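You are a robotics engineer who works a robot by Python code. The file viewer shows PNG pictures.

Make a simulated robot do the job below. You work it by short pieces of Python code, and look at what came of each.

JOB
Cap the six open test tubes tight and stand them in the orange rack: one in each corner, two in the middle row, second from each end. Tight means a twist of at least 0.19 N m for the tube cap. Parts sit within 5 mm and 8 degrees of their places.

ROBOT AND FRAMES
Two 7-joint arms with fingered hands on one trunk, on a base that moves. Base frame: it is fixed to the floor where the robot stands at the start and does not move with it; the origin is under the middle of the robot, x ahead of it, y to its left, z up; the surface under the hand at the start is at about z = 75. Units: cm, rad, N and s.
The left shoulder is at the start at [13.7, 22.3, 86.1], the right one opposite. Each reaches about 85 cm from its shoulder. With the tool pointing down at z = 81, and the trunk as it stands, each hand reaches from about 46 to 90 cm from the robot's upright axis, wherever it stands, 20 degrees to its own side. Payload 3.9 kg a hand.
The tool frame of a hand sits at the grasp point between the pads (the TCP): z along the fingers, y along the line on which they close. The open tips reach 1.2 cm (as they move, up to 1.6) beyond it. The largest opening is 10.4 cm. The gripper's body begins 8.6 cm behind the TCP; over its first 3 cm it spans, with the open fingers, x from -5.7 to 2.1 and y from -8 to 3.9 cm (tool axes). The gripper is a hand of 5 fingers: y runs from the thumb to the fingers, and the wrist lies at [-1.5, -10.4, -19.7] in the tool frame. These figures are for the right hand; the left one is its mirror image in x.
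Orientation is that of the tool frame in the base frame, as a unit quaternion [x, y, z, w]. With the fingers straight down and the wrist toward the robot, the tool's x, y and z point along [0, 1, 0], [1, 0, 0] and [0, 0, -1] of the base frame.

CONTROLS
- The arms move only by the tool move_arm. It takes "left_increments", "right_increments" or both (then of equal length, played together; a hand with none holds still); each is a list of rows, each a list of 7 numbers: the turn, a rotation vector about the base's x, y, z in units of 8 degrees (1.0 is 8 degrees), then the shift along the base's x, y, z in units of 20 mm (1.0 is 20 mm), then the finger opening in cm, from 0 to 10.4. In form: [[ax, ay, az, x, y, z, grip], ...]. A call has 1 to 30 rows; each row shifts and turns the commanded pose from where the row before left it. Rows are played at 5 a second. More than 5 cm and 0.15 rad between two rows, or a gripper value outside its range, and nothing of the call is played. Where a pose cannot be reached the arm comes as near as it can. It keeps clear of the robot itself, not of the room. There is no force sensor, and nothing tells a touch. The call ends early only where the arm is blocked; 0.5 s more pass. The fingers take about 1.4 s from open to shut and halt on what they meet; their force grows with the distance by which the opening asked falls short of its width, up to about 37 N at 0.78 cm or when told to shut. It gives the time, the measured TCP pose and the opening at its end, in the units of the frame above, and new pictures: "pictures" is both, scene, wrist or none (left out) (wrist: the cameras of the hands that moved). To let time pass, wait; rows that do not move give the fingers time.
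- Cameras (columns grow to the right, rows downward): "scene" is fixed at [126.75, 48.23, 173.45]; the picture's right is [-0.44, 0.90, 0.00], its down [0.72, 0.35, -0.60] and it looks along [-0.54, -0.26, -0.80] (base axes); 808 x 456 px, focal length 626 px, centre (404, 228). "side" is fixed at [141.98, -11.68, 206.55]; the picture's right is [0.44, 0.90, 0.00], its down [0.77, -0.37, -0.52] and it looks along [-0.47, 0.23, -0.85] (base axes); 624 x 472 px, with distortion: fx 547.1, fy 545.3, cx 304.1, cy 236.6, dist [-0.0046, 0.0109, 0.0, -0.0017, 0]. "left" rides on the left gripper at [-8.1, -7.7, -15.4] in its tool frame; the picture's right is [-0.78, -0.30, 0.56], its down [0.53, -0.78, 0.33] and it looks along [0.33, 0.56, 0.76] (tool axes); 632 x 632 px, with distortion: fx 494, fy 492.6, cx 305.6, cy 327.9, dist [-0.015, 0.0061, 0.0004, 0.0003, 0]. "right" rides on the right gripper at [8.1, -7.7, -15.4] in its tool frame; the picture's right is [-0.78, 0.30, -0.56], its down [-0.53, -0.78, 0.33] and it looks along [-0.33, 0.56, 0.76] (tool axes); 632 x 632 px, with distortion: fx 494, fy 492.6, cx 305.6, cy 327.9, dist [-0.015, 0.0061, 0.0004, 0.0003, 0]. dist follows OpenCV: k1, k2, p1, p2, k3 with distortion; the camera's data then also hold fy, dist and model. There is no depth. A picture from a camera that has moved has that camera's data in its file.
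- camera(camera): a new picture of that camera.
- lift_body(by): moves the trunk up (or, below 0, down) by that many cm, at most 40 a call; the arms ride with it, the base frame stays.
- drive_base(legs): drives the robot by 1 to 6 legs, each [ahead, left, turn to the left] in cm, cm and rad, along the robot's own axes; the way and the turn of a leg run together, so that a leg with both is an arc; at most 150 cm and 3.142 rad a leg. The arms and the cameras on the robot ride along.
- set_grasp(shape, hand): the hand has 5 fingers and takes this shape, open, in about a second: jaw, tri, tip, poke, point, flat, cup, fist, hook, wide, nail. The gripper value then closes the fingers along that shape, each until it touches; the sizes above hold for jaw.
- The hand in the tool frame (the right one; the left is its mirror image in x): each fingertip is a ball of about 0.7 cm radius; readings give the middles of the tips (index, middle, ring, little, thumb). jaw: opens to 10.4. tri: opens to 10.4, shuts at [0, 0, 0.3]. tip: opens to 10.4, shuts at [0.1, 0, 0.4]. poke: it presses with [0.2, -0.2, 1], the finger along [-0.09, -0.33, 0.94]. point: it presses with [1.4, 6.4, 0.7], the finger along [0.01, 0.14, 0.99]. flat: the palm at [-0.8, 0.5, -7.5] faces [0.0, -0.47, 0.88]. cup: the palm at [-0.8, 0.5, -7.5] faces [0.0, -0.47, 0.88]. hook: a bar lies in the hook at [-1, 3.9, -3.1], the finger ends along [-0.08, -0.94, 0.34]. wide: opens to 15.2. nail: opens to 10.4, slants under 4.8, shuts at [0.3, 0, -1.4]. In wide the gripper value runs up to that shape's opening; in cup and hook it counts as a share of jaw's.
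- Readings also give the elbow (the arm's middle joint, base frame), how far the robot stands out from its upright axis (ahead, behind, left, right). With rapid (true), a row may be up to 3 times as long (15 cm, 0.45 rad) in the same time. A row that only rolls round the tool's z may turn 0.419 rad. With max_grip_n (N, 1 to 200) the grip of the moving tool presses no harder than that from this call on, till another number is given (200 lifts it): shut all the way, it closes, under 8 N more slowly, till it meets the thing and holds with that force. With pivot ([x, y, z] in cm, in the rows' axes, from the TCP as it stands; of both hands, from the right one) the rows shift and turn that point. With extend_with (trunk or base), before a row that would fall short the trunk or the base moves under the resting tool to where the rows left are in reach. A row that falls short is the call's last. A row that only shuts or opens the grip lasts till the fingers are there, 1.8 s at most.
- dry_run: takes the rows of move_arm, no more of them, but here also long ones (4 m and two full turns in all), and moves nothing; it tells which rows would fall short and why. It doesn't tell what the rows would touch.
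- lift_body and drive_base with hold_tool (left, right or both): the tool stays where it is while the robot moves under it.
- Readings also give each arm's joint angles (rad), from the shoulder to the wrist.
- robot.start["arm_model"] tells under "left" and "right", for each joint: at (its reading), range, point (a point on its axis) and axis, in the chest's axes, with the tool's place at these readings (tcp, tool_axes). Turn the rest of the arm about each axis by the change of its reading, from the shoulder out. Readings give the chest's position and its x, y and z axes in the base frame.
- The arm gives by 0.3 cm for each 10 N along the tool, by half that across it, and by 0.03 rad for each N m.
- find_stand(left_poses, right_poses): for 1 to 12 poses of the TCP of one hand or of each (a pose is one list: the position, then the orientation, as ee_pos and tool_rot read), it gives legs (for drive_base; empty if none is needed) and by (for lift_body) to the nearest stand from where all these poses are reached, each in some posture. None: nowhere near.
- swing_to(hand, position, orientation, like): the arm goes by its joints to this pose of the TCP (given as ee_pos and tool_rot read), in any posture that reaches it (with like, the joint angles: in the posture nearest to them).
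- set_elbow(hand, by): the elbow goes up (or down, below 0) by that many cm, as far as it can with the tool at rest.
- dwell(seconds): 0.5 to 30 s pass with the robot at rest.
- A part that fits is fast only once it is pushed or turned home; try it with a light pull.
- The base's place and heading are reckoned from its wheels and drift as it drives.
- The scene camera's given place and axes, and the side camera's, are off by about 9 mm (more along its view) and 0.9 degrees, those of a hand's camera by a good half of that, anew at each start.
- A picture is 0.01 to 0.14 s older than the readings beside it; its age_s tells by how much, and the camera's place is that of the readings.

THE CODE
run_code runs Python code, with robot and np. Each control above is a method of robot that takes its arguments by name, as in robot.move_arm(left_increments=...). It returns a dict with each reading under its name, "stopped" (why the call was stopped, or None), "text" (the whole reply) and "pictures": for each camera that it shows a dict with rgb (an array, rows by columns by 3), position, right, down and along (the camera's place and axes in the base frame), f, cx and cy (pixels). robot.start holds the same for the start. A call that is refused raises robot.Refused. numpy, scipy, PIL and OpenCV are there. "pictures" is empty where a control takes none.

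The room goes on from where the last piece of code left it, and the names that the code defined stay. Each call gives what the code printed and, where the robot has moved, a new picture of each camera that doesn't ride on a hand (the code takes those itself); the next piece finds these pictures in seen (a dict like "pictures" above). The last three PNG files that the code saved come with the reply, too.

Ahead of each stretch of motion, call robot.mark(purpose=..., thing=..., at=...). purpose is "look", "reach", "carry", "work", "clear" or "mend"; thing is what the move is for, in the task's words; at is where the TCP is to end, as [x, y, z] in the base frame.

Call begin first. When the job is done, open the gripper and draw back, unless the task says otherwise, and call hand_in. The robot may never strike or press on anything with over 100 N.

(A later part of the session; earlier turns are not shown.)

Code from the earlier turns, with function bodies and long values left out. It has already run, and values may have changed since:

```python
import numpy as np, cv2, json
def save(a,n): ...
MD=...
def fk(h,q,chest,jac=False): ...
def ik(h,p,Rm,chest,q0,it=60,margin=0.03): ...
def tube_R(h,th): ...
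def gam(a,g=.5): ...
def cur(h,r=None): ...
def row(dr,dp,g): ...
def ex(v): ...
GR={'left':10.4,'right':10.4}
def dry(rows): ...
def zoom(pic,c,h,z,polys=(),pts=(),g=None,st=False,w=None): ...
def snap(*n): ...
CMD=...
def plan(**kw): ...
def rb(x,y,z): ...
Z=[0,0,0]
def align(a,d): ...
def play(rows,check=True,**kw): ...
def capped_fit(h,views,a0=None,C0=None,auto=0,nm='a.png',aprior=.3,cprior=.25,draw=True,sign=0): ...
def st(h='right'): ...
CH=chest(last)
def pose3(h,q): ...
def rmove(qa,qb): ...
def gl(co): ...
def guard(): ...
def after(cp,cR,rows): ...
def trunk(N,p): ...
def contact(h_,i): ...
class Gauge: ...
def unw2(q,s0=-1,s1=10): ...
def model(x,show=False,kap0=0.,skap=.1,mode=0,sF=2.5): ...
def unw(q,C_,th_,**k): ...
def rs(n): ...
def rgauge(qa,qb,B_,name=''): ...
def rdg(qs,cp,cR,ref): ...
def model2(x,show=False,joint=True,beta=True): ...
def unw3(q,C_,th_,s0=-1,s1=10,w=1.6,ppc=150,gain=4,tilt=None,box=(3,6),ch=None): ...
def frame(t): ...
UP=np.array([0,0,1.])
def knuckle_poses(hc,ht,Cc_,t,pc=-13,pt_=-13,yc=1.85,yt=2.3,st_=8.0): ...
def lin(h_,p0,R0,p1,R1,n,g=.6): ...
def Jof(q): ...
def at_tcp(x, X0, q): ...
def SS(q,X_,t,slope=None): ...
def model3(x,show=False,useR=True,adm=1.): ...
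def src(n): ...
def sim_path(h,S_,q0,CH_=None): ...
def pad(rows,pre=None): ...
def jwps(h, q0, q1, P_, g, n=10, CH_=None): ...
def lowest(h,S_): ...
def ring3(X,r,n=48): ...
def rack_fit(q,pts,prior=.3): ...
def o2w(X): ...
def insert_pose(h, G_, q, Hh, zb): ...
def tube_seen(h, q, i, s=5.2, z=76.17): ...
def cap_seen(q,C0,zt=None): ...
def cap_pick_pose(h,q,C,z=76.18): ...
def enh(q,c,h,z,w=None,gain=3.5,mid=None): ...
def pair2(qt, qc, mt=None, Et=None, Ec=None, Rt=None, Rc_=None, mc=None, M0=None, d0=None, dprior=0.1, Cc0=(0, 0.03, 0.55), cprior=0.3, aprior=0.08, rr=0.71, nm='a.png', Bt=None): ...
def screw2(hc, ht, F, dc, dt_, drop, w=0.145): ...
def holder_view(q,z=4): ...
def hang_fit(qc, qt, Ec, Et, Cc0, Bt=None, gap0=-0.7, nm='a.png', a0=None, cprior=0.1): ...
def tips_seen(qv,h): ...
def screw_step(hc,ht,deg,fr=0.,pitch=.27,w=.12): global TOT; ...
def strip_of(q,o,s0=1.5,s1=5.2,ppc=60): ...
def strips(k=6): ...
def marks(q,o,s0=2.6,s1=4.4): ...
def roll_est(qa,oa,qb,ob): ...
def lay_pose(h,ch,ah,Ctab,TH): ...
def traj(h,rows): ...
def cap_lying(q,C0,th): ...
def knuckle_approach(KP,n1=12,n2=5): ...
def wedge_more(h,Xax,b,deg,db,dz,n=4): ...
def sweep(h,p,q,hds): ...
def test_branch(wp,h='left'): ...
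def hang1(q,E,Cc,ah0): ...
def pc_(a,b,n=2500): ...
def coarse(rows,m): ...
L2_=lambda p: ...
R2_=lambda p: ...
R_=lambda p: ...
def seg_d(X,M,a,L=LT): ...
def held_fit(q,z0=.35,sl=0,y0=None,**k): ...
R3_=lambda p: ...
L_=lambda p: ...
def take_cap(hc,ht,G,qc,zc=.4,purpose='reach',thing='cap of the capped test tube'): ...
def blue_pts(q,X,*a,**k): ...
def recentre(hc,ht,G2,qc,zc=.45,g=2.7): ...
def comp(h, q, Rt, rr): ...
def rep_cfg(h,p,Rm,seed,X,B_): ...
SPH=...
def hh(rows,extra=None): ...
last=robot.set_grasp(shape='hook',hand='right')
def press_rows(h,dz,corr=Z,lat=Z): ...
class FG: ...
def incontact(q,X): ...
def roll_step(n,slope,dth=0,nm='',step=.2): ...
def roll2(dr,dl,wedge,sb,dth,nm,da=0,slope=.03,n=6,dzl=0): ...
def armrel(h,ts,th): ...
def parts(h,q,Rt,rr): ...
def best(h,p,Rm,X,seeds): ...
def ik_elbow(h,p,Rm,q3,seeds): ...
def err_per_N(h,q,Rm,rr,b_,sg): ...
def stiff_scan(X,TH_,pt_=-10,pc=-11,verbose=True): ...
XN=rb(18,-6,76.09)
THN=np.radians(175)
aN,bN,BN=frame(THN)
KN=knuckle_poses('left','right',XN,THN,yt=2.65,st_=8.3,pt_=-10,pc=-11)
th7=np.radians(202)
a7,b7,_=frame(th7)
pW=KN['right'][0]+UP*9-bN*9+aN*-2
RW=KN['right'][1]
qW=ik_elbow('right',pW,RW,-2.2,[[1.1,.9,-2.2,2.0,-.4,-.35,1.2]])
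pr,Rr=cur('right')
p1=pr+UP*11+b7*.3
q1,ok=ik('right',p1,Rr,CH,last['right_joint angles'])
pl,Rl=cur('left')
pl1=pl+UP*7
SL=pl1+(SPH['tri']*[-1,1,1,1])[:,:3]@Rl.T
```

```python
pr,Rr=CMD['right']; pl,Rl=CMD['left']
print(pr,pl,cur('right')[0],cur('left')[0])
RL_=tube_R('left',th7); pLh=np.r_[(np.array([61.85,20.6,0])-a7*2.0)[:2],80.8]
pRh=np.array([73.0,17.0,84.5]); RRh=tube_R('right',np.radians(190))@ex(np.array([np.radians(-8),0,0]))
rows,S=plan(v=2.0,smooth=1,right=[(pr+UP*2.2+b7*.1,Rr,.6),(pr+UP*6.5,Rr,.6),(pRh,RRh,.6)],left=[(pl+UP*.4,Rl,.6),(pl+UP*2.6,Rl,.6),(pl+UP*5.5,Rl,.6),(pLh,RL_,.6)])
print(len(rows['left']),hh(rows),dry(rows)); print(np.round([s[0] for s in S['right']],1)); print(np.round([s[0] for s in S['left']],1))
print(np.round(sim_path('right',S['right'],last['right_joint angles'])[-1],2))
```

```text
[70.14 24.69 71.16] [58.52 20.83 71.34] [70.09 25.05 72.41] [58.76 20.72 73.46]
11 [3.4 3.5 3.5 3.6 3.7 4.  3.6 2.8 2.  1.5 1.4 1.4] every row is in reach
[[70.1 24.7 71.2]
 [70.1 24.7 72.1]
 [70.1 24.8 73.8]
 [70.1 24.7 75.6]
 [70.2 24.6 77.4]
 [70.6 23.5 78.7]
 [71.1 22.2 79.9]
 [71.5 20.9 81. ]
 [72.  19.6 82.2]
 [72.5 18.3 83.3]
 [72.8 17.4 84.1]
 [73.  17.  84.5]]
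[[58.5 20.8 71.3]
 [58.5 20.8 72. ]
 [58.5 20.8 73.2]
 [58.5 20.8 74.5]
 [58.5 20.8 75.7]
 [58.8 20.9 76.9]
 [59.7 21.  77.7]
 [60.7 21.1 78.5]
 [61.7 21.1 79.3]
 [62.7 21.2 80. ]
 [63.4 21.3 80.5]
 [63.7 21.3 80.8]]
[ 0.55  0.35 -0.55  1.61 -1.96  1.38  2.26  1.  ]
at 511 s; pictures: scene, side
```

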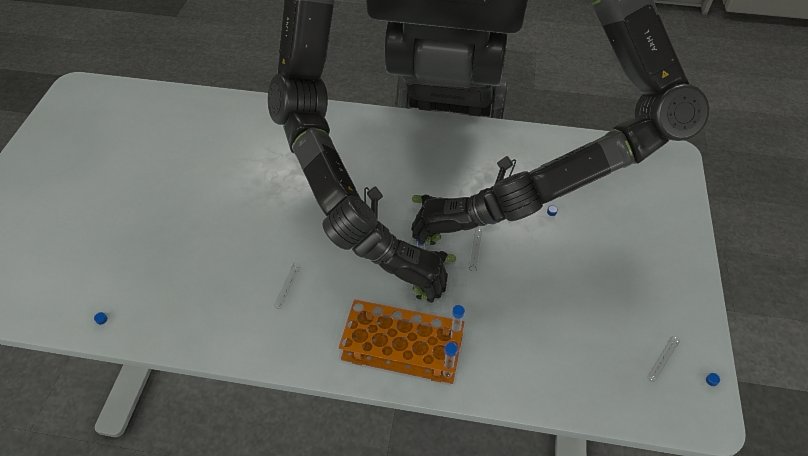

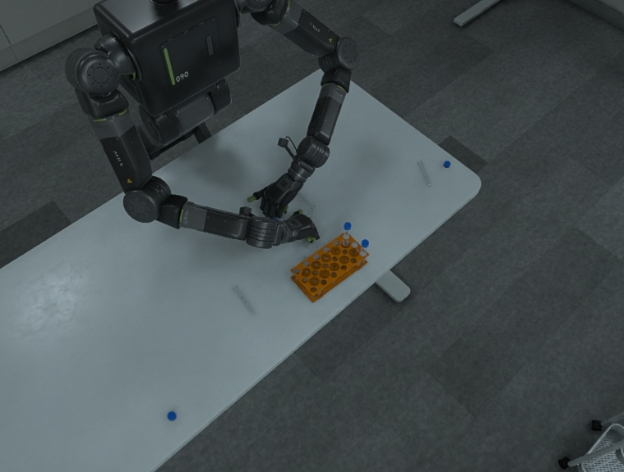

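```python
def elbow_walk(h,p,Rm,q0,q3s):
    q=np.array(q0); o=[]
    for q3 in q3s:
        q2=ik_elbow(h,p,Rm,q3,[q])
        if q2 is None: break
        q=q2; o.append(np.r_[q,fk(h,q,CH)[2][3][2]])
    return np.array(o)
for P_,t in(([72,12,82.5],192),([70,8,81.5],185)):
    pRh=np.array(P_,float); RRh=tube_R('right',np.radians(t))@ex(np.array([np.radians(-8),0,0]))
    rows,S=plan(v=2.0,smooth=1,right=[(pr+UP*2.2+b7*.1,Rr,.6),(pr+UP*6.5,Rr,.6),(pRh,RRh,.6)])
    q=sim_path('right',S['right'],last['right_joint angles'])[-1][:7]
    W=elbow_walk('right',pRh,RRh,q,np.linspace(q[2],-2.25,9)); print(np.round(W,2))
    r2,S2=plan(v=2,start={'right':(pRh,RRh)},right=[(KN['right'][0]+UP*3,KN['right'][1],.6),(KN['right'][0],KN['right'][1],.6)])
    Q=sim_path('right',S2['right'],W[-1,:7]); print(np.round(Q,2)); print(err_per_N('right',Q[-1,:7],KN['right'][1],np.r_[(XN-aN*8.3)[:2],76.6]-KN['right'][0],bN,-1))
```

```text
[[  0.46   0.46  -0.51   1.66  -1.87   1.38   2.15  94.67]
 [  0.57   0.59  -0.72   1.66  -1.74   1.21   2.2   97.84]
 [  0.7    0.69  -0.94   1.66  -1.62   1.06   2.21 101.1 ]
 [  0.84   0.75  -1.16   1.66  -1.5    0.92   2.21 104.26]
 [  0.99   0.78  -1.38   1.66  -1.38   0.8    2.19 107.32]
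 [  1.14   0.79  -1.6    1.66  -1.25   0.69   2.15 110.31]
 [  1.3    0.78  -1.81   1.66  -1.09   0.58   2.07 113.31]
 [  1.45   0.74  -2.03   1.66  -0.87   0.48   1.93 116.39]
 [  1.59   0.67  -2.25   1.66  -0.52   0.39   1.68 119.58]]
[[ 1.59  0.67 -2.25  1.66 -0.52  0.39  1.68  1.  ]
 [ 1.59  0.68 -2.27  1.69 -0.53  0.34  1.69  1.  ]
 [ 1.59  0.71 -2.31  1.77 -0.55  0.25  1.7   1.  ]
 [ 1.59  0.73 -2.35  1.84 -0.56  0.15  1.71  1.  ]
 [ 1.59  0.74 -2.39  1.9  -0.58  0.06  1.71  1.  ]
 [ 1.58  0.76 -2.43  1.96 -0.58 -0.03  1.71  1.  ]
 [ 1.57  0.77 -2.47  2.01 -0.59 -0.13  1.7   1.  ]
 [ 1.54  0.78 -2.49  2.06 -0.6  -0.22  1.68  1.  ]
 [ 1.51  0.8  -2.51  2.1  -0.61 -0.31  1.67  1.  ]
 [ 1.46  0.81 -2.52  2.13 -0.63 -0.39  1.65  1.  ]
 [ 1.38  0.82 -2.51  2.12 -0.67 -0.44  1.65  1.  ]
 [ 1.34  0.81 -2.49  2.09 -0.7  -0.44  1.66  1.  ]
 [ 1.31  0.81 -2.47  2.07 -0.72 -0.44  1.67  1.  ]]
0.351798636382536
[[  0.29   0.57  -0.43   1.81  -1.89   1.29   2.23  94.32]
 [  0.41   0.72  -0.66   1.81  -1.77   1.11   2.29  97.98]
 [  0.55   0.83  -0.88   1.81  -1.67   0.95   2.31 101.43]
 [  0.71   0.89  -1.11   1.81  -1.58   0.82   2.32 104.57]
 [  0.88   0.93  -1.34   1.81  -1.5    0.7    2.32 107.46]
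 [  1.05   0.94  -1.57   1.81  -1.4    0.59   2.3  110.2 ]
 [  1.22   0.93  -1.79   1.81  -1.28   0.48   2.25 112.93]
 [  1.39   0.89  -2.02   1.81  -1.1    0.37   2.14 115.75]
 [  1.55   0.83  -2.25   1.81  -0.77   0.27   1.89 118.77]]
[[ 1.55  0.83 -2.25  1.81 -0.77  0.27  1.89  1.  ]
 [ 1.56  0.83 -2.28  1.84 -0.78  0.22  1.91  1.  ]
 [ 1.58  0.83 -2.35  1.9  -0.81  0.11  1.93  1.  ]
 [ 1.59  0.81 -2.43  1.96 -0.82 -0.01  1.95  1.  ]
 [ 1.6   0.79 -2.51  2.01 -0.82 -0.12  1.94  1.  ]
 [ 1.58  0.79 -2.54  2.06 -0.73 -0.22  1.83  1.  ]
 [ 1.53  0.81 -2.54  2.1  -0.66 -0.3   1.73  1.  ]
 [ 1.47  0.81 -2.54  2.13 -0.65 -0.39  1.67  1.  ]
 [ 1.4   0.81 -2.52  2.12 -0.68 -0.44  1.67  1.  ]
 [ 1.35  0.8  -2.5   2.09 -0.71 -0.45  1.68  1.  ]
 [ 1.32  0.8  -2.49  2.07 -0.73 -0.45  1.69  1.  ]]
0.35186024624004003
at 511 s; pictures: none, as the robot has not moved
```

```python
pRh=np.array([70,8,81.5]); RRh=tube_R('right',np.radians(185))@ex(np.array([np.radians(-8),0,0]))
pLh=np.r_[(np.array([61.85,20.6,0])-a7*4.0)[:2],80.6]
rows,S=plan(v=2.3,smooth=1,right=[(pr+UP*2.2+b7*.1,Rr,.6),(pr+UP*6.5,Rr,.6),(pRh,RRh,.6)],left=[(pl+UP*.3,Rl,.6),(pl+UP*2.6,Rl,.6),(pl+UP*6.5,Rl,.6),(pLh,RL_,.6)])
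print(len(rows['left']),hh(rows))
robot.mark(purpose='mend',thing='third test tube (lift the knuckles; move it nearer the body, where the arms press better)',at=[float(v) for v in pLh])
play(rows)
last=robot.set_grasp(shape='tri',hand='left'); GR['left']=10.4
qL,qR=snap('left','right')
C8=cap_lying(qL,np.array([61.85,20.6,76.09]),th7); print(C8)
save(np.vstack([unw3(qL,C8,th7,gain=3)]),'a.png'); save(np.hstack([gam(qL['rgb'],.8),gam(qR['rgb'],.8)]),'b.png')
```

```text
13 [3.4 3.5 3.6 3.7 3.8 3.5 2.5 1.7 1.8 2.1 2.7 3.3 4.1 4.6]
   right err [-0.06 -0.23 -0.02] [-0.    0.   -0.01]
   left err [-0.16 -0.04 -0.04] [ 0. -0. -0.]
[61.95 20.27 76.09]
at 515 s; pictures: scene, side, a.png, b.png
```

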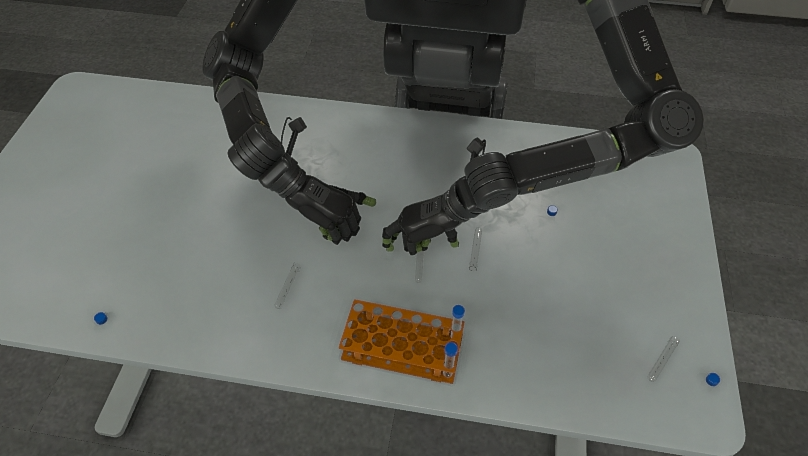

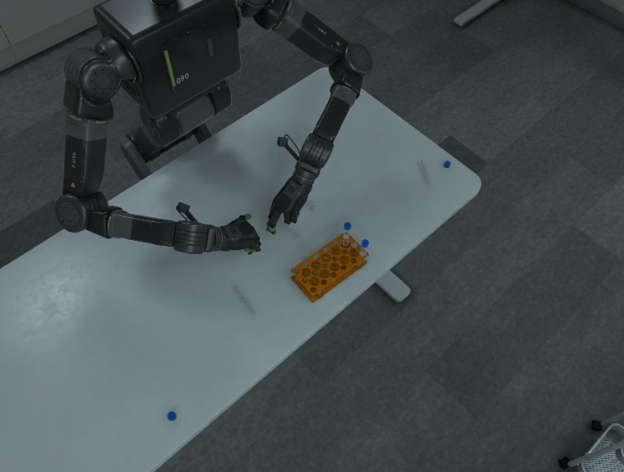

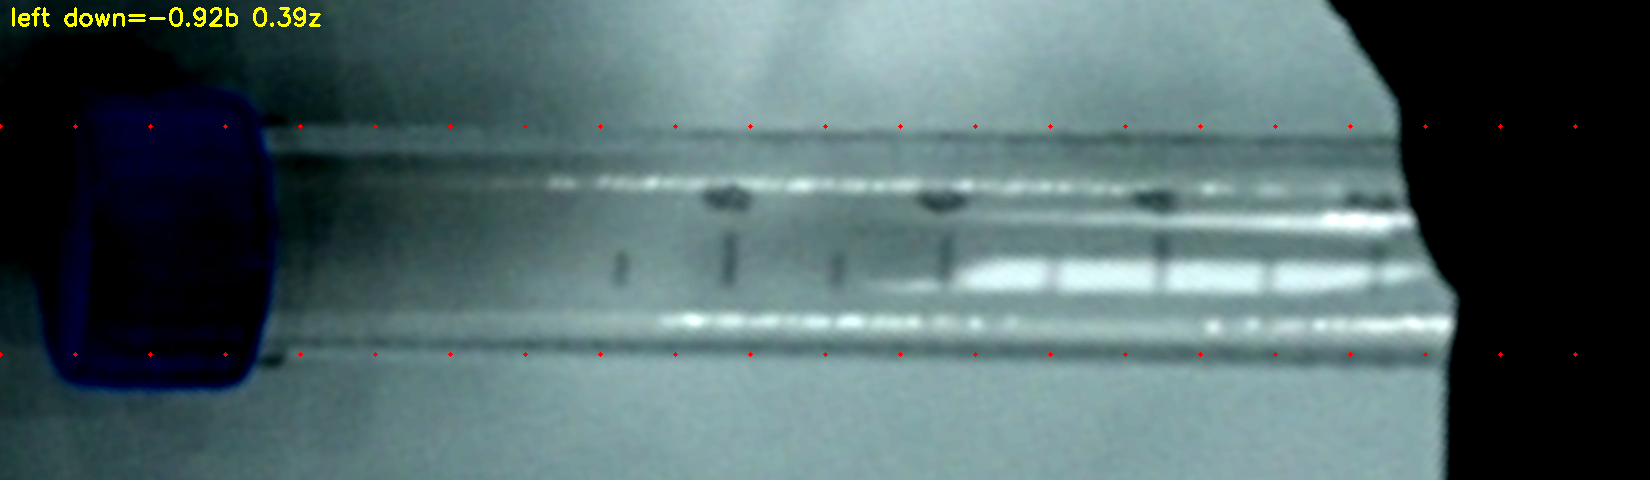

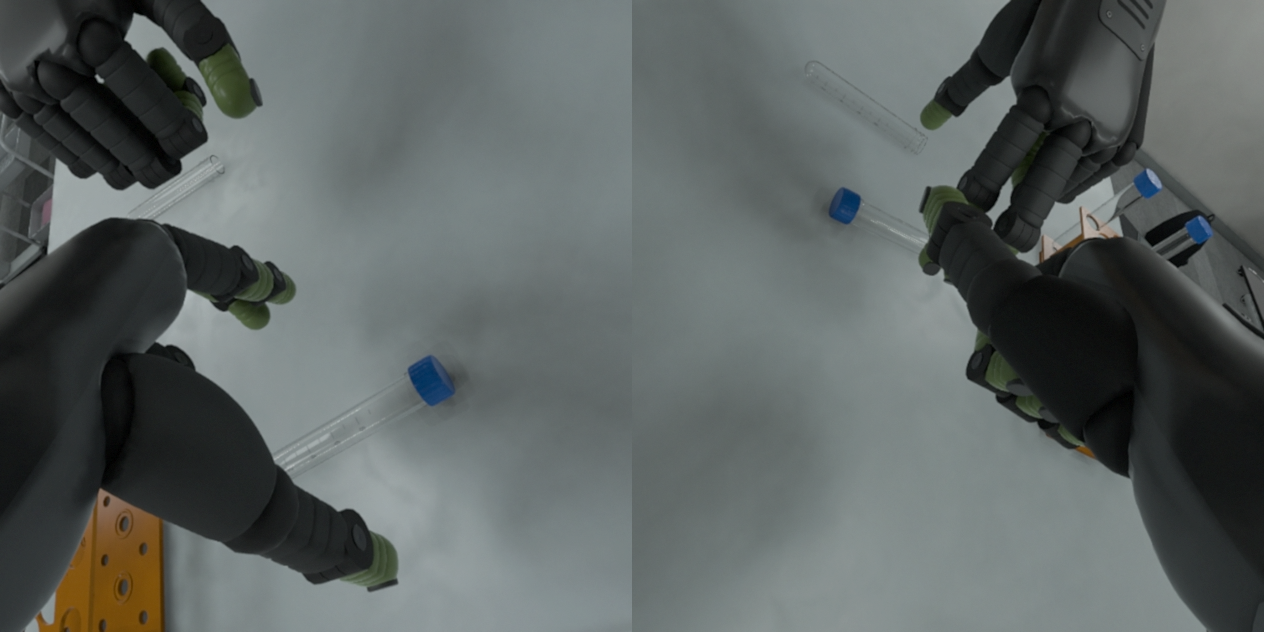

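```python
last=robot.set_elbow(hand='right',by=21.); print(last['stopped'],last['right_joint angles'],last['right_elbow'],cur('right')[0],CMD['right'][0])
th8=np.radians(201.35); a8,b8,_=frame(th8)
CMD['left']=qL['tool']
Rg=tube_R('left',th8); pg=np.r_[(C8-a8*5.0)[:2],76.25]+Rg[:,1]*.05
robot.mark(purpose='reach',thing='third test tube, capped',at=[float(v) for v in pg])
rows,S=plan(v=1.2,smooth=.8,left=[(pg+UP*2.0,Rg,3.2),(pg,Rg,3.2)]); print(len(rows['left']),[round(r[6],1) for r in rows['left']])
rows['left']=[r[:6]+[3.2] for r in rows['left']]
play(rows,free=False,max_grip_n=8); st('left')
qa=snap('left'); save(zoom(qa,(345,410),130,4,g=.7),'a.png')
```

```text
None [1.403, 0.899, -2.039, 1.813, -1.091, 0.365, 2.136] [63.7, -28.73, 116.17] [70.    7.86 81.38] [69.98  7.93 81.49]
5 [8.8, 5.6, 3.2, 3.2, 3.2]
   left err [-0.11 -0.03 -0.03] [-0. -0.  0.]
   left w 3.44 I [-0.91, 2.24, 0.37] M [0.87, 2.31, 0.44] T [-0.02, -2.58, 0.3]
at 520 s; pictures: scene, side, a.png
```

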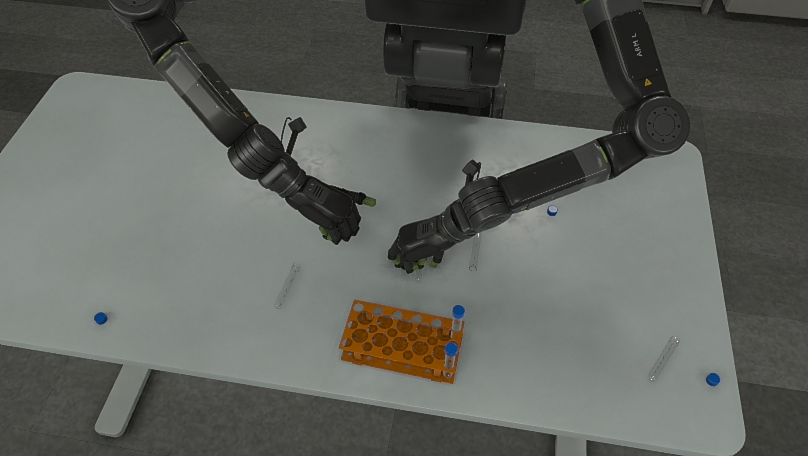

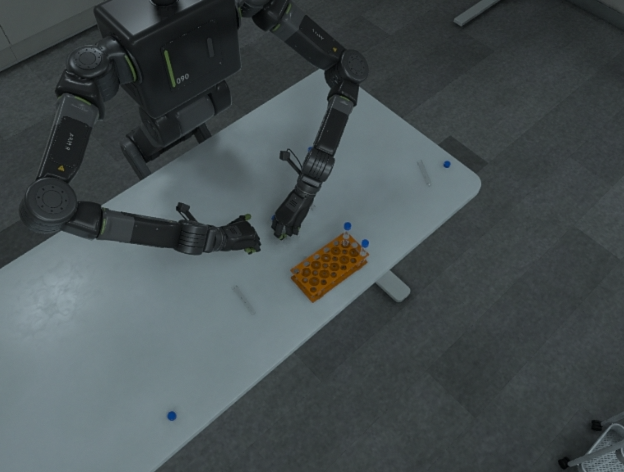

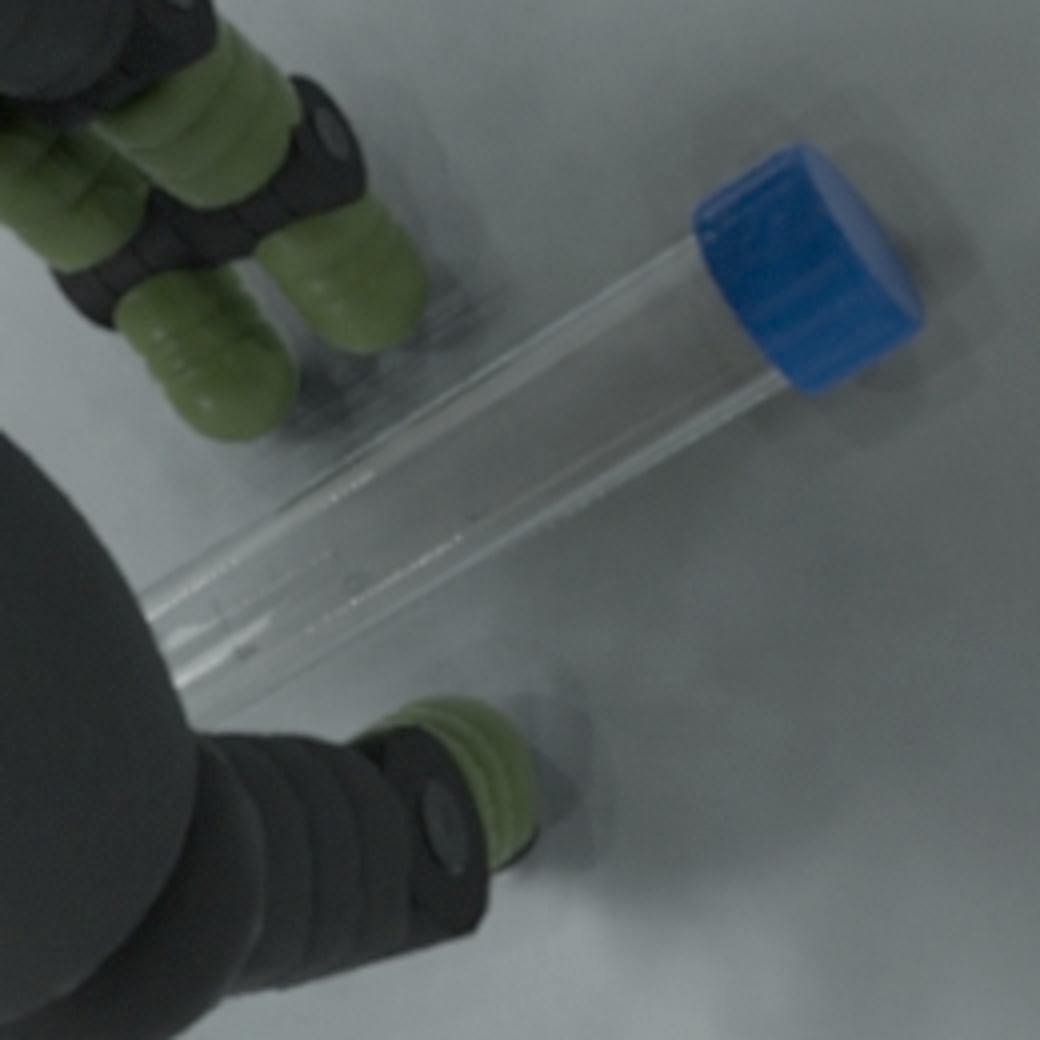

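```python
play({'left':[row(Z,Z,0)]},free=False,max_grip_n=8); last=robot.dwell(seconds=.6)
play({'left':[row(Z,[0,0,z],0) for z in(.3,.6,.8,.8)]}); st('left')
qL=snap('left')
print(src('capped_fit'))
G=capped_fit('left',[(qL,None)],a0=[1,0,0],C0=[-5.0,-.05,.2],cprior=.3,aprior=.05,auto=2)
```

```text
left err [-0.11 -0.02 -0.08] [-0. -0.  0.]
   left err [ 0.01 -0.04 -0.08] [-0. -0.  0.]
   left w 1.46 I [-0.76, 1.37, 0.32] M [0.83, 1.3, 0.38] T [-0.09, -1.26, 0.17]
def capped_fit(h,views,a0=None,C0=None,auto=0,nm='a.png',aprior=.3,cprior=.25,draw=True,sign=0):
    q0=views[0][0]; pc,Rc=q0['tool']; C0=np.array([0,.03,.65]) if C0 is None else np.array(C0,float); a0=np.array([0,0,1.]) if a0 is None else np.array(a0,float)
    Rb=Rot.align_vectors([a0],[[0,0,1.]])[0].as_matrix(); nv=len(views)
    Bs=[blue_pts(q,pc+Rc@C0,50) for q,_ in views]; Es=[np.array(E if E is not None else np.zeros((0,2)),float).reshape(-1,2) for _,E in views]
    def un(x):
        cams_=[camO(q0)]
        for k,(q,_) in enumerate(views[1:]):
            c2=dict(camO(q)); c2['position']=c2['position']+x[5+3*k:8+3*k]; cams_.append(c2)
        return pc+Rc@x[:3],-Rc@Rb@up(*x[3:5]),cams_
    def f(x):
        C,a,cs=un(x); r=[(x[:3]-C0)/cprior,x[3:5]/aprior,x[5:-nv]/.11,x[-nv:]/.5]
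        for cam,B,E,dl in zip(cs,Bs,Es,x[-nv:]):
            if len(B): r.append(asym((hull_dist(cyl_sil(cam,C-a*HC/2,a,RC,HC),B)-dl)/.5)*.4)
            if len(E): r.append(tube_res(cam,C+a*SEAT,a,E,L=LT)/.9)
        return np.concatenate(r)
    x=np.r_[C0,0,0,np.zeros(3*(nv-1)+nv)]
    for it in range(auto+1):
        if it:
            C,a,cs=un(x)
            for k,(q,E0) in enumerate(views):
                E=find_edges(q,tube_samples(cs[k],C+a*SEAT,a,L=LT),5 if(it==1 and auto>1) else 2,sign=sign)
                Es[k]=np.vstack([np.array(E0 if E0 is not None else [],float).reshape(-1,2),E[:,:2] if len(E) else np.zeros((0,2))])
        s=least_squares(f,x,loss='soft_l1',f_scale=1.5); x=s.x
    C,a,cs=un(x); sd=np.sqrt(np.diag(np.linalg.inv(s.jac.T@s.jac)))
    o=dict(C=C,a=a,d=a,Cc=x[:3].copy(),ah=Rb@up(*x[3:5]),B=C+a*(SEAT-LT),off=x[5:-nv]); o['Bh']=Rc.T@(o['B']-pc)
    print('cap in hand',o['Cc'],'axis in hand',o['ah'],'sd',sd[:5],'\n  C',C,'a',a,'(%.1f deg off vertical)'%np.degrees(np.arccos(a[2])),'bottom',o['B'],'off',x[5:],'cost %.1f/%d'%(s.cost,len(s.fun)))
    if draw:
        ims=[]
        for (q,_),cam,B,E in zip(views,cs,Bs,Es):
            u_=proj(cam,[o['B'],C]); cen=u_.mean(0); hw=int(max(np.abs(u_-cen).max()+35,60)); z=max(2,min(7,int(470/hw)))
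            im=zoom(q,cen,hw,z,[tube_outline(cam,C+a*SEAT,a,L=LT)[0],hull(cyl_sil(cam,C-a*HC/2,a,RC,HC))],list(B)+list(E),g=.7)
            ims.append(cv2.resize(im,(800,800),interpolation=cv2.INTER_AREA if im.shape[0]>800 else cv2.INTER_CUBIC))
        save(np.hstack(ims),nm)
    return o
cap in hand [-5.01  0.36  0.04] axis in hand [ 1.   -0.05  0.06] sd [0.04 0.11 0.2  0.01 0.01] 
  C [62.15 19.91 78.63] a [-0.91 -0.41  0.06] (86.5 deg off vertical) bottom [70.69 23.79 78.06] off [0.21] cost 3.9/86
at 523 s; pictures: scene, side, a.png
```

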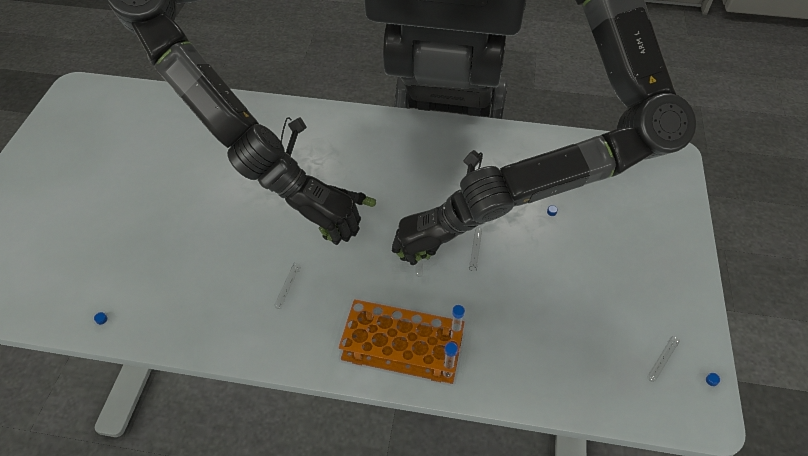

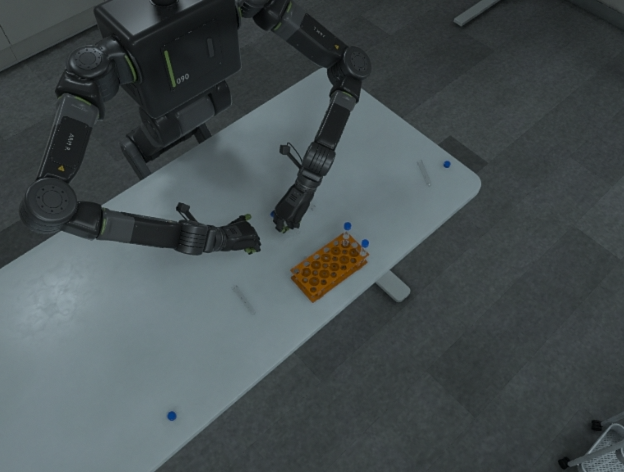

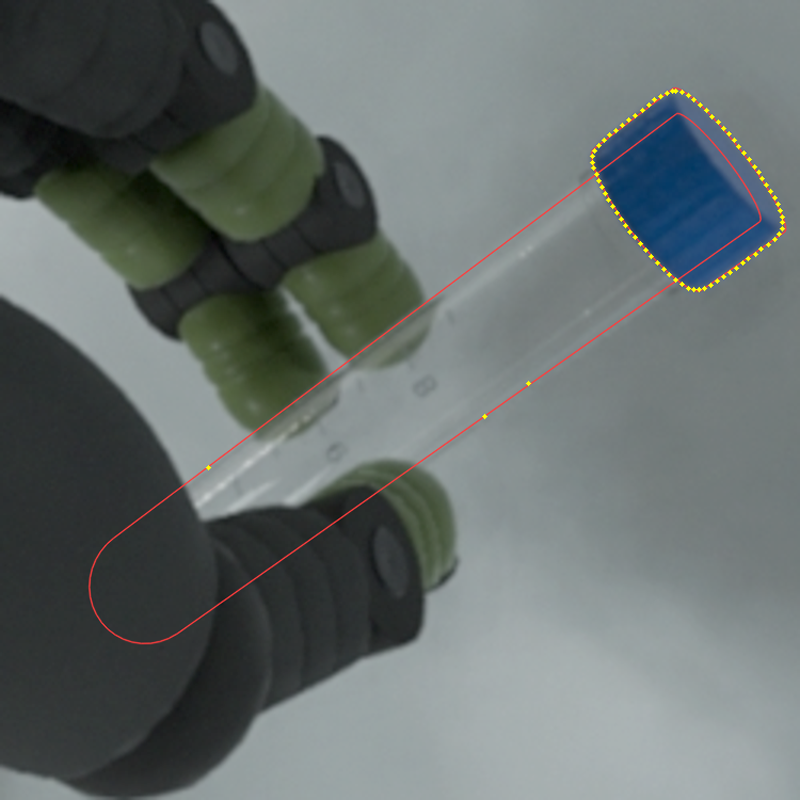

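```python
pl_,Rl_=lay_pose('left',[-5.0,.33,.1],[-1,.05,-.04],XN,THN); print(pl_)
p,Rm=CMD['left']
rows,S=plan(v=2.6,smooth=1,left=[(p+[-5,-1.5,1.0],align(Rm[:,0],Rm[:,0]*.6+Rl_[:,0]*.4)@Rm,0),(pl_+UP*2.2,Rl_,0),(pl_+UP*.25,Rl_,0)]); print(len(rows['left']),hh(rows,('left',[-5,.3,.1],[1,0,0])),dry(rows))
print(np.round(sim_path('left',S['left'],last['left_joint angles'])[-1],2))
robot.mark(purpose='carry',thing='third test tube: lay it near the body for tightening',at=[float(v) for v in pl_])
play(rows,free=False); st('left')
qL,qR=snap('left','right')
G=capped_fit('left',[(qL,None),(qR,None)],a0=G['ah'],C0=G['Cc'],cprior=.2,aprior=.04,auto=1)
```

```text
[53.48  8.62 76.28]
11 [4.1 4.1 4.7 5.7 4.9 4.5 4.8 5.8 7.2 8.5 8.6 8.5] every row is in reach
[ 0.79  0.34 -1.52  1.82  1.14 -0.98 -0.61  1.  ]
   left err [-0.12  0.02  0.03] [-0.  0.  0.]
   left w 1.48 I [-0.87, 1.44, 0.44] M [0.9, 1.21, 0.29] T [-0.24, -1.27, 0.28]
cap in hand [-5.07  0.32 -0.06] axis in hand [ 1.   -0.08  0.04] sd [0.02 0.06 0.11 0.01 0.01] 
  C [48.37  9.06 76.6 ] a [-1.    0.06  0.03] (88.3 deg off vertical) bottom [57.75  8.51 76.32] off [-0.05  0.03  0.03 -0.31  0.  ] cost 6.9/94
at 526 s; pictures: scene, side, a.png
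```

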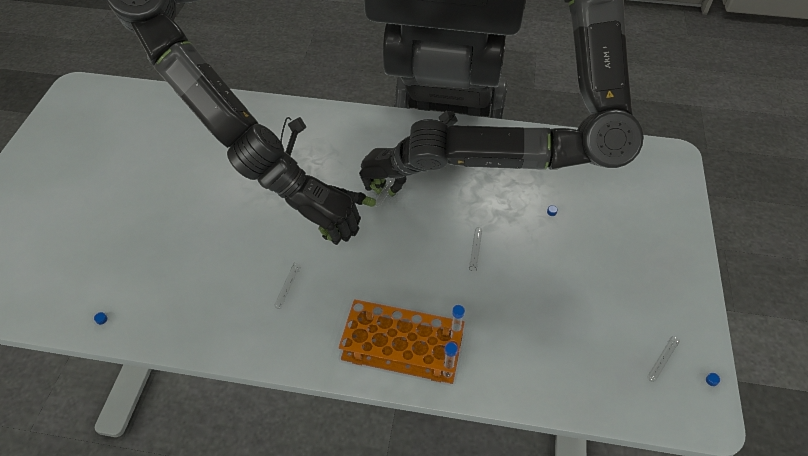

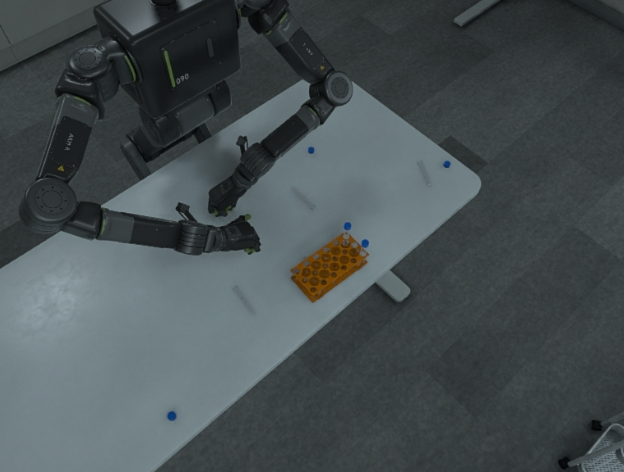

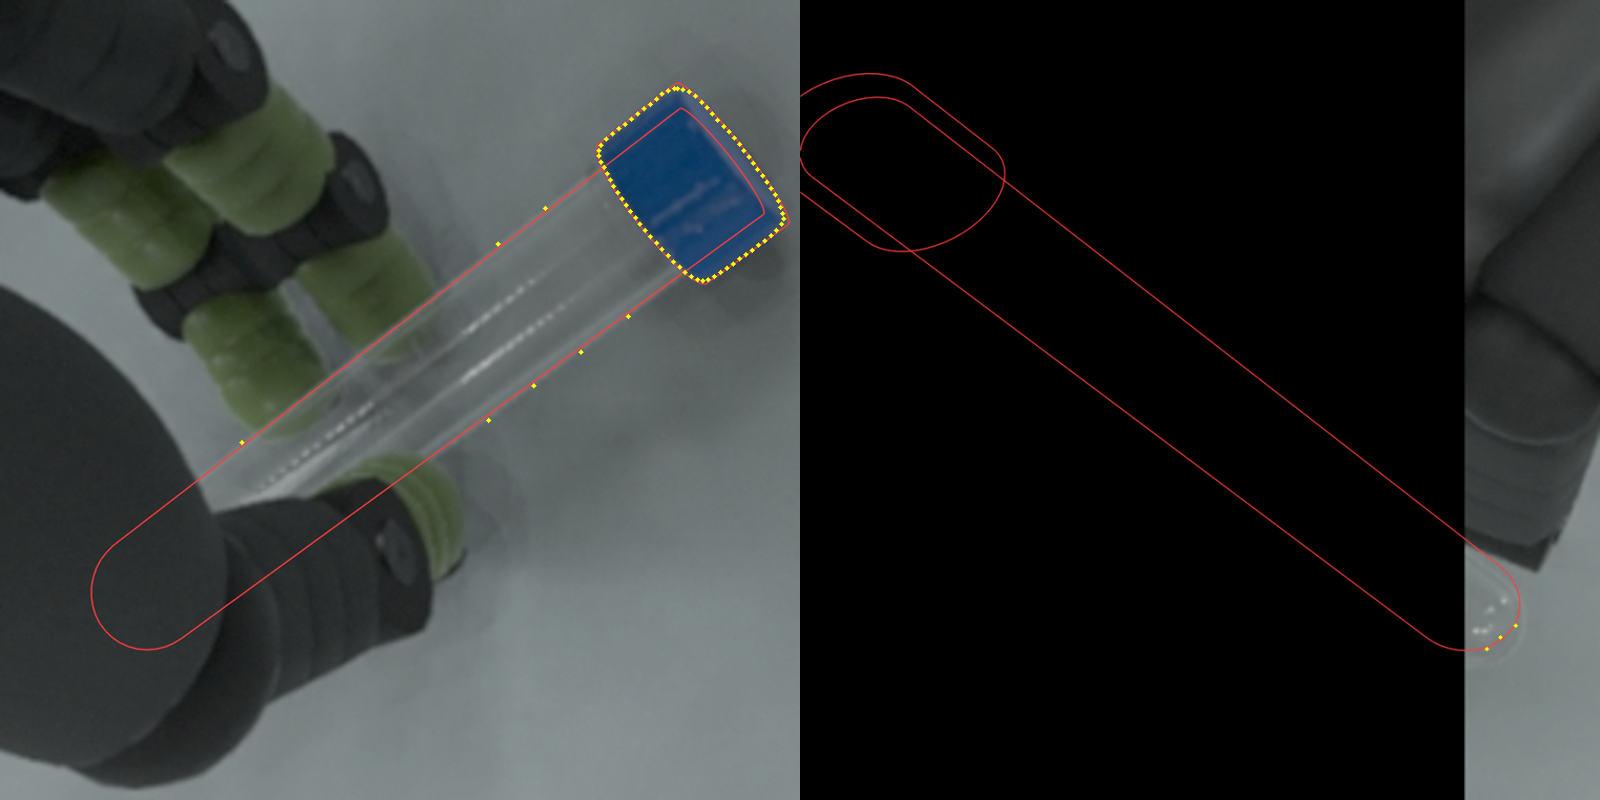

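```python
play({'left':[row(Z,-UP*.22,0),row(Z,-UP*.18,0)]},free=False)
play({'left':[row(Z,Z,3.2)]},free=False)
p,Rm=CMD['left']; pu=np.r_[(XN+aN*.5)[:2],80.3]
robot.mark(purpose='reach',thing='tube cap (pin it with a knuckle to tighten)',at=[float(v) for v in pu])
rows,S=plan(v=1.8,smooth=1,left=[(p+UP*2.6,Rm,3.2),(pu,tube_R('left',THN)@ex(np.array([np.radians(-5),0,0])),3.2)])
play(rows)
qL=snap('left')
last=robot.set_grasp(shape='hook',hand='left'); GR['left']=10.4
print(np.round(elbow_walk('left',*CMD['left'],last['left_joint angles'],np.linspace(last['left_joint angles'][2],-2.35,7)),2),last['left_elbow'])
qL2=snap('left')
C8=cap_lying(qL2,XN,THN); print(C8,cap_lying(qL,XN,THN))
save(np.vstack([unw3(q,C8,THN,gain=3) for q in(qL,qL2)]),'a.png')
```

```text
left err [0.05 0.02 0.02] [-0.  0.  0.]
   left err [0.09 0.14 0.03] [-0.  0.  0.]
   left err [ 0.04  0.31 -0.06] [-0.  0. -0.]
[[  0.74   0.47  -1.51   2.08   1.05  -0.96  -0.45  98.4 ]
 [  0.87   0.46  -1.65   2.08   1.06  -0.85  -0.37 101.05]
 [  1.     0.45  -1.79   2.08   1.06  -0.74  -0.28 103.9 ]
 [  1.14   0.41  -1.93   2.08   1.05  -0.62  -0.17 106.97]
 [  1.27   0.35  -2.07   2.08   1.    -0.49  -0.03 110.29]
 [  1.4    0.27  -2.21   2.08   0.88  -0.36   0.2  113.88]
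 [  1.53   0.17  -2.35   2.08   0.53  -0.25   0.66 117.71]] [40.97, 49.91, 98.5]
[48.38  8.45 76.09] [48.39  8.46 76.09]
at 532 s; pictures: scene, side, a.png
```

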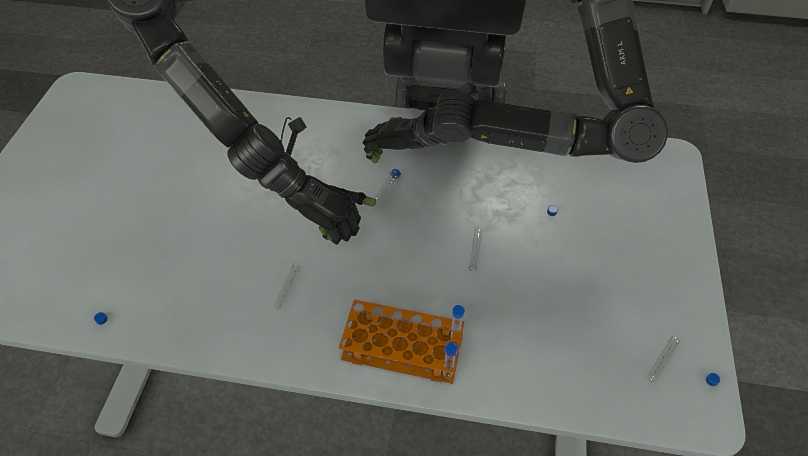

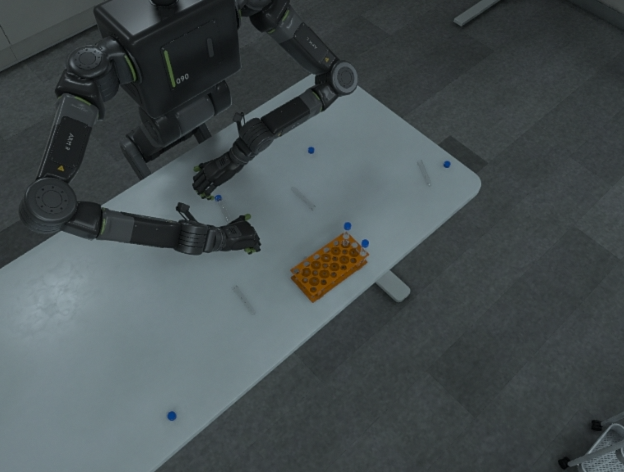

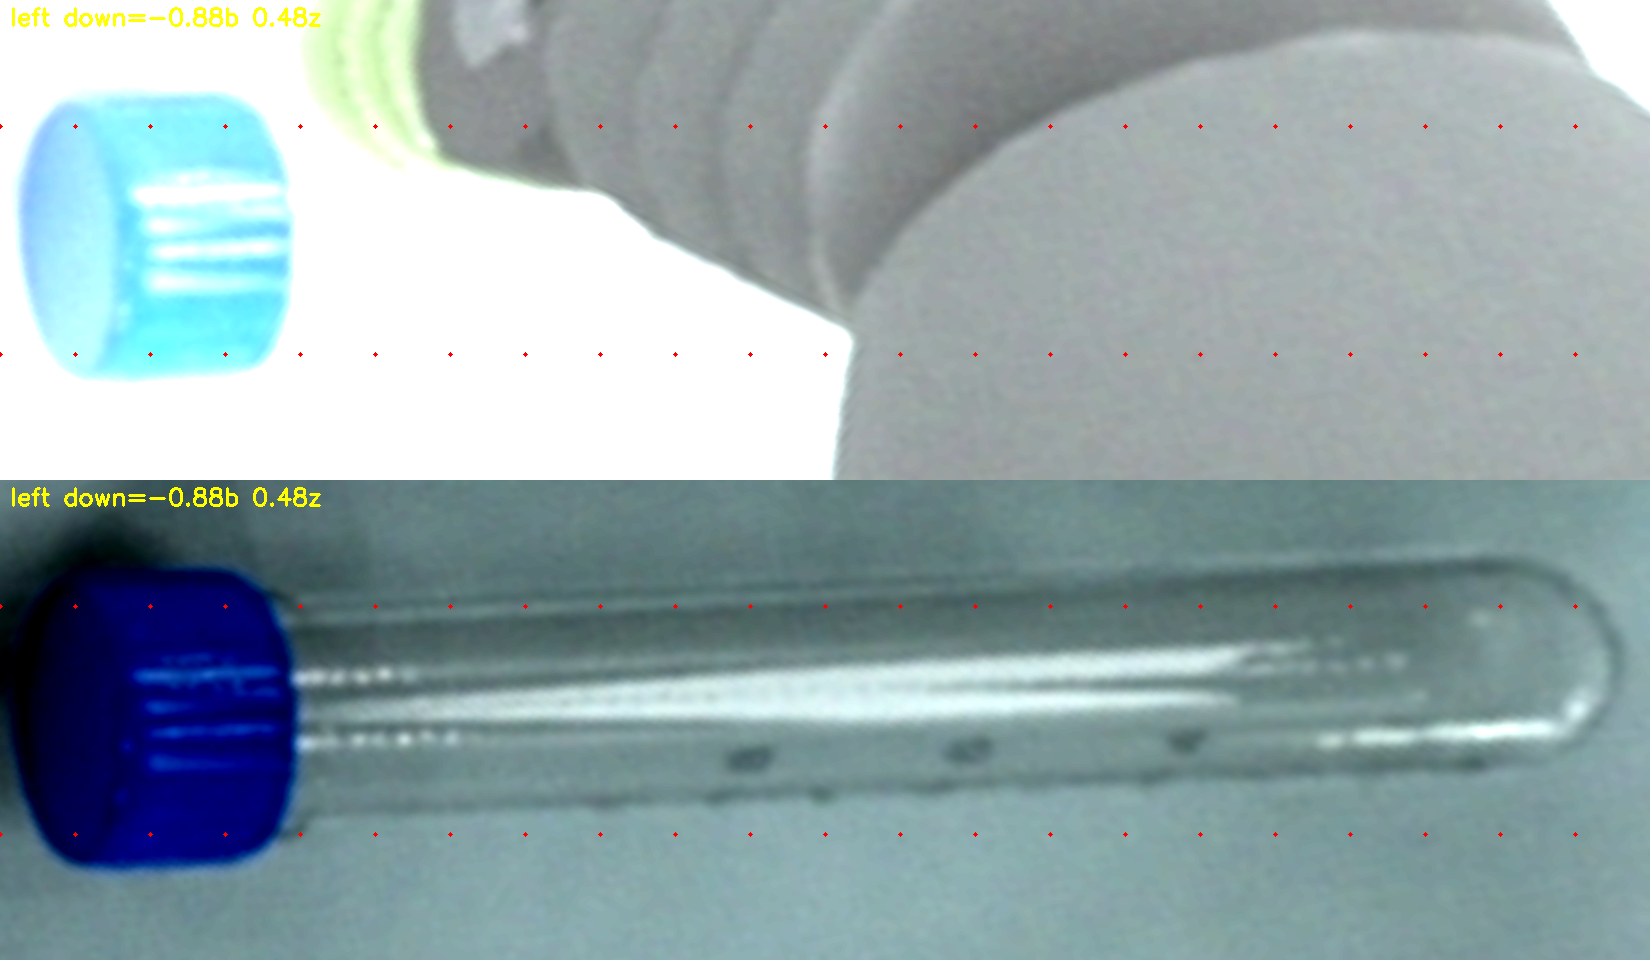

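```python
last=robot.set_elbow(hand='left',by=15.); print(last['stopped'],last['left_joint angles'],cur('left')[0],CMD['left'][0])
qL=snap('left'); th5=np.radians(177.7); C4=cap_lying(qL,C8,th5); print(C4); a5,b5,B5=frame(th5)
save(unw3(qL,C4,th5,gain=3),'a.png')
KP=knuckle_poses('left','right',C4,th5,yt=2.65,st_=8.3,pt_=-10,pc=-11); KP['left']=(KP['left'][0]+a5*.32,KP['left'][1])
rows=knuckle_approach(KP); print(hh(rows),dry(rows))
for h,Xc,sg in(('left',np.r_[C4[:2],77.05],1),('right',np.r_[(C4-a5*8.3)[:2],76.6],-1)):
    q=sim_path(h,traj(h,rows),last[h+'_joint angles'])[-1][:7]; C_=comp(h,q,KP[h][1],Xc-KP[h][0]); print(h,np.round(q,2))
    for F_ in(UP*65,UP*65+b5*sg*16): print('   mm',np.round(B5@(C_[:3]@F_),1),'deg',np.round(np.degrees(B5@(C_[3:]@F_)/1e3),1))
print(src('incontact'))
```

```text
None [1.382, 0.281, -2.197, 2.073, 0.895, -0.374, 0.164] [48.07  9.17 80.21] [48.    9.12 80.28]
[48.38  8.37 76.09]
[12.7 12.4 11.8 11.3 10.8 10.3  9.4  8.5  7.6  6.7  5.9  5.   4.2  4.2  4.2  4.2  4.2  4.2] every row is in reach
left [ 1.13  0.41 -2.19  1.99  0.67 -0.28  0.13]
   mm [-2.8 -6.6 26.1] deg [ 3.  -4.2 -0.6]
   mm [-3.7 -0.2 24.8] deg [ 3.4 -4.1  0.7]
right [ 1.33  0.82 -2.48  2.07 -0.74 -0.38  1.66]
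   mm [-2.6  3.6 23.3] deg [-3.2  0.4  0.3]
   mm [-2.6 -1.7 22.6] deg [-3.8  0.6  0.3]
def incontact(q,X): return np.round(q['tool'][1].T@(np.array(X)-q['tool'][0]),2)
at 533 s; pictures: scene, side, a.png
```

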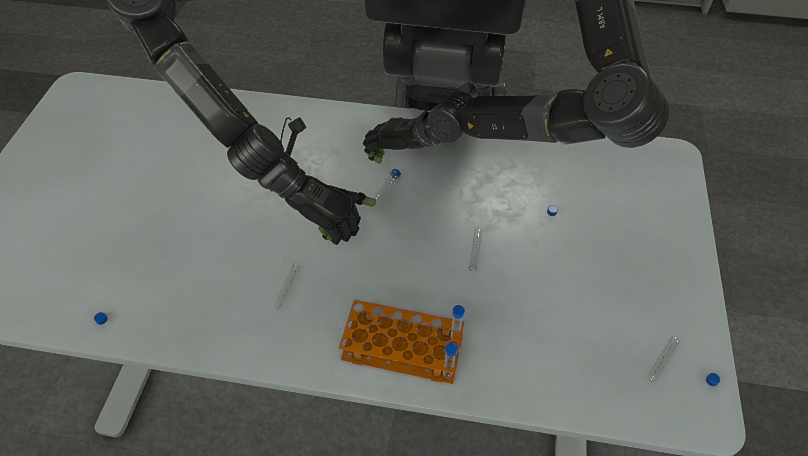

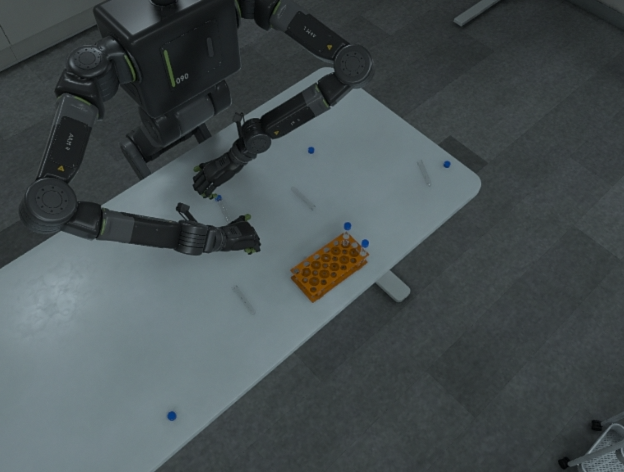

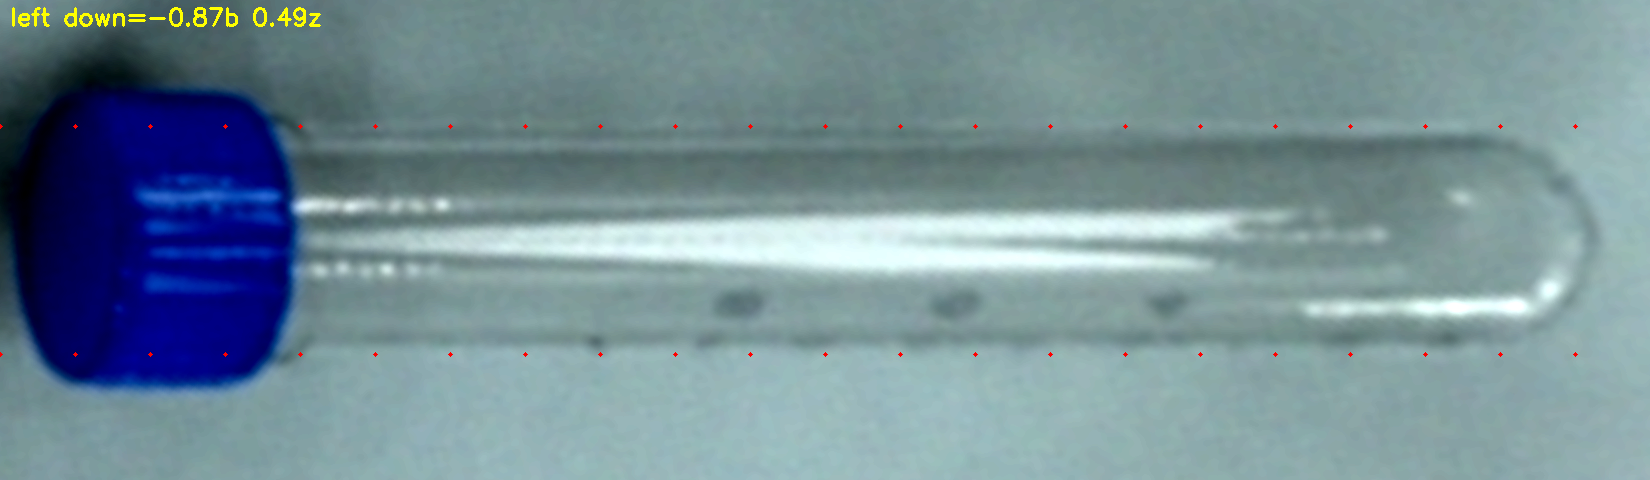

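```python
robot.mark(purpose='reach',thing='third test tube and its cap (knuckles on them to tighten)',at=[float(v) for v in KP['right'][0]+UP*.5])
play(rows,free=False,max_grip_n=200); st('left'); st('right')
qAL,qAR=snap('left','right')
eL=qAL['tool'][0]-CMD['left'][0]; eR=qAR['tool'][0]-CMD['right'][0]; print(eL,eR,last['left_joint angles'],last['right_joint angles'])
print('cap in left',incontact(qAL,np.r_[C4[:2],76.09]),'tube in right',incontact(qAR,np.r_[(C4-a5*8.3)[:2],75.85]))
z6R=pose3('right',qAR); z6L=pose3('left',qAL)
save(np.hstack([gam(qAL['rgb'],.7),gam(qAR['rgb'],.7)]),'a.png'); save(unw3(qAR,C4,th5,gain=3),'b.png')
```

```text
left err [-0.03 -0.22 -0.08] [-0.  0.  0.]
   right err [-0.08 -0.02  0.08] [0.01 0.   0.  ]
   left w 0.25 I [-0.75, 0.22, -5.19] M [0.97, 0.2, -5.01] T [-4.92, 4.78, -4.16]
   right w 0.24 I [0.7, 0.07, -5.17] M [-0.98, 0.24, -4.88] T [4.9, 4.74, -4.17]
[ 0.02 -0.12  0.  ] [-0.12 -0.07  0.06] [1.119, 0.408, -2.18, 1.988, 0.668, -0.283, 0.127] [1.265, 0.883, -2.382, 2.07, -0.656, -0.332, 1.52]
cap in left [ 3.09  1.55 -1.48] tube in right [ 0.75  2.55 -1.5 ]
at 537 s; pictures: scene, side, a.png, b.png
```

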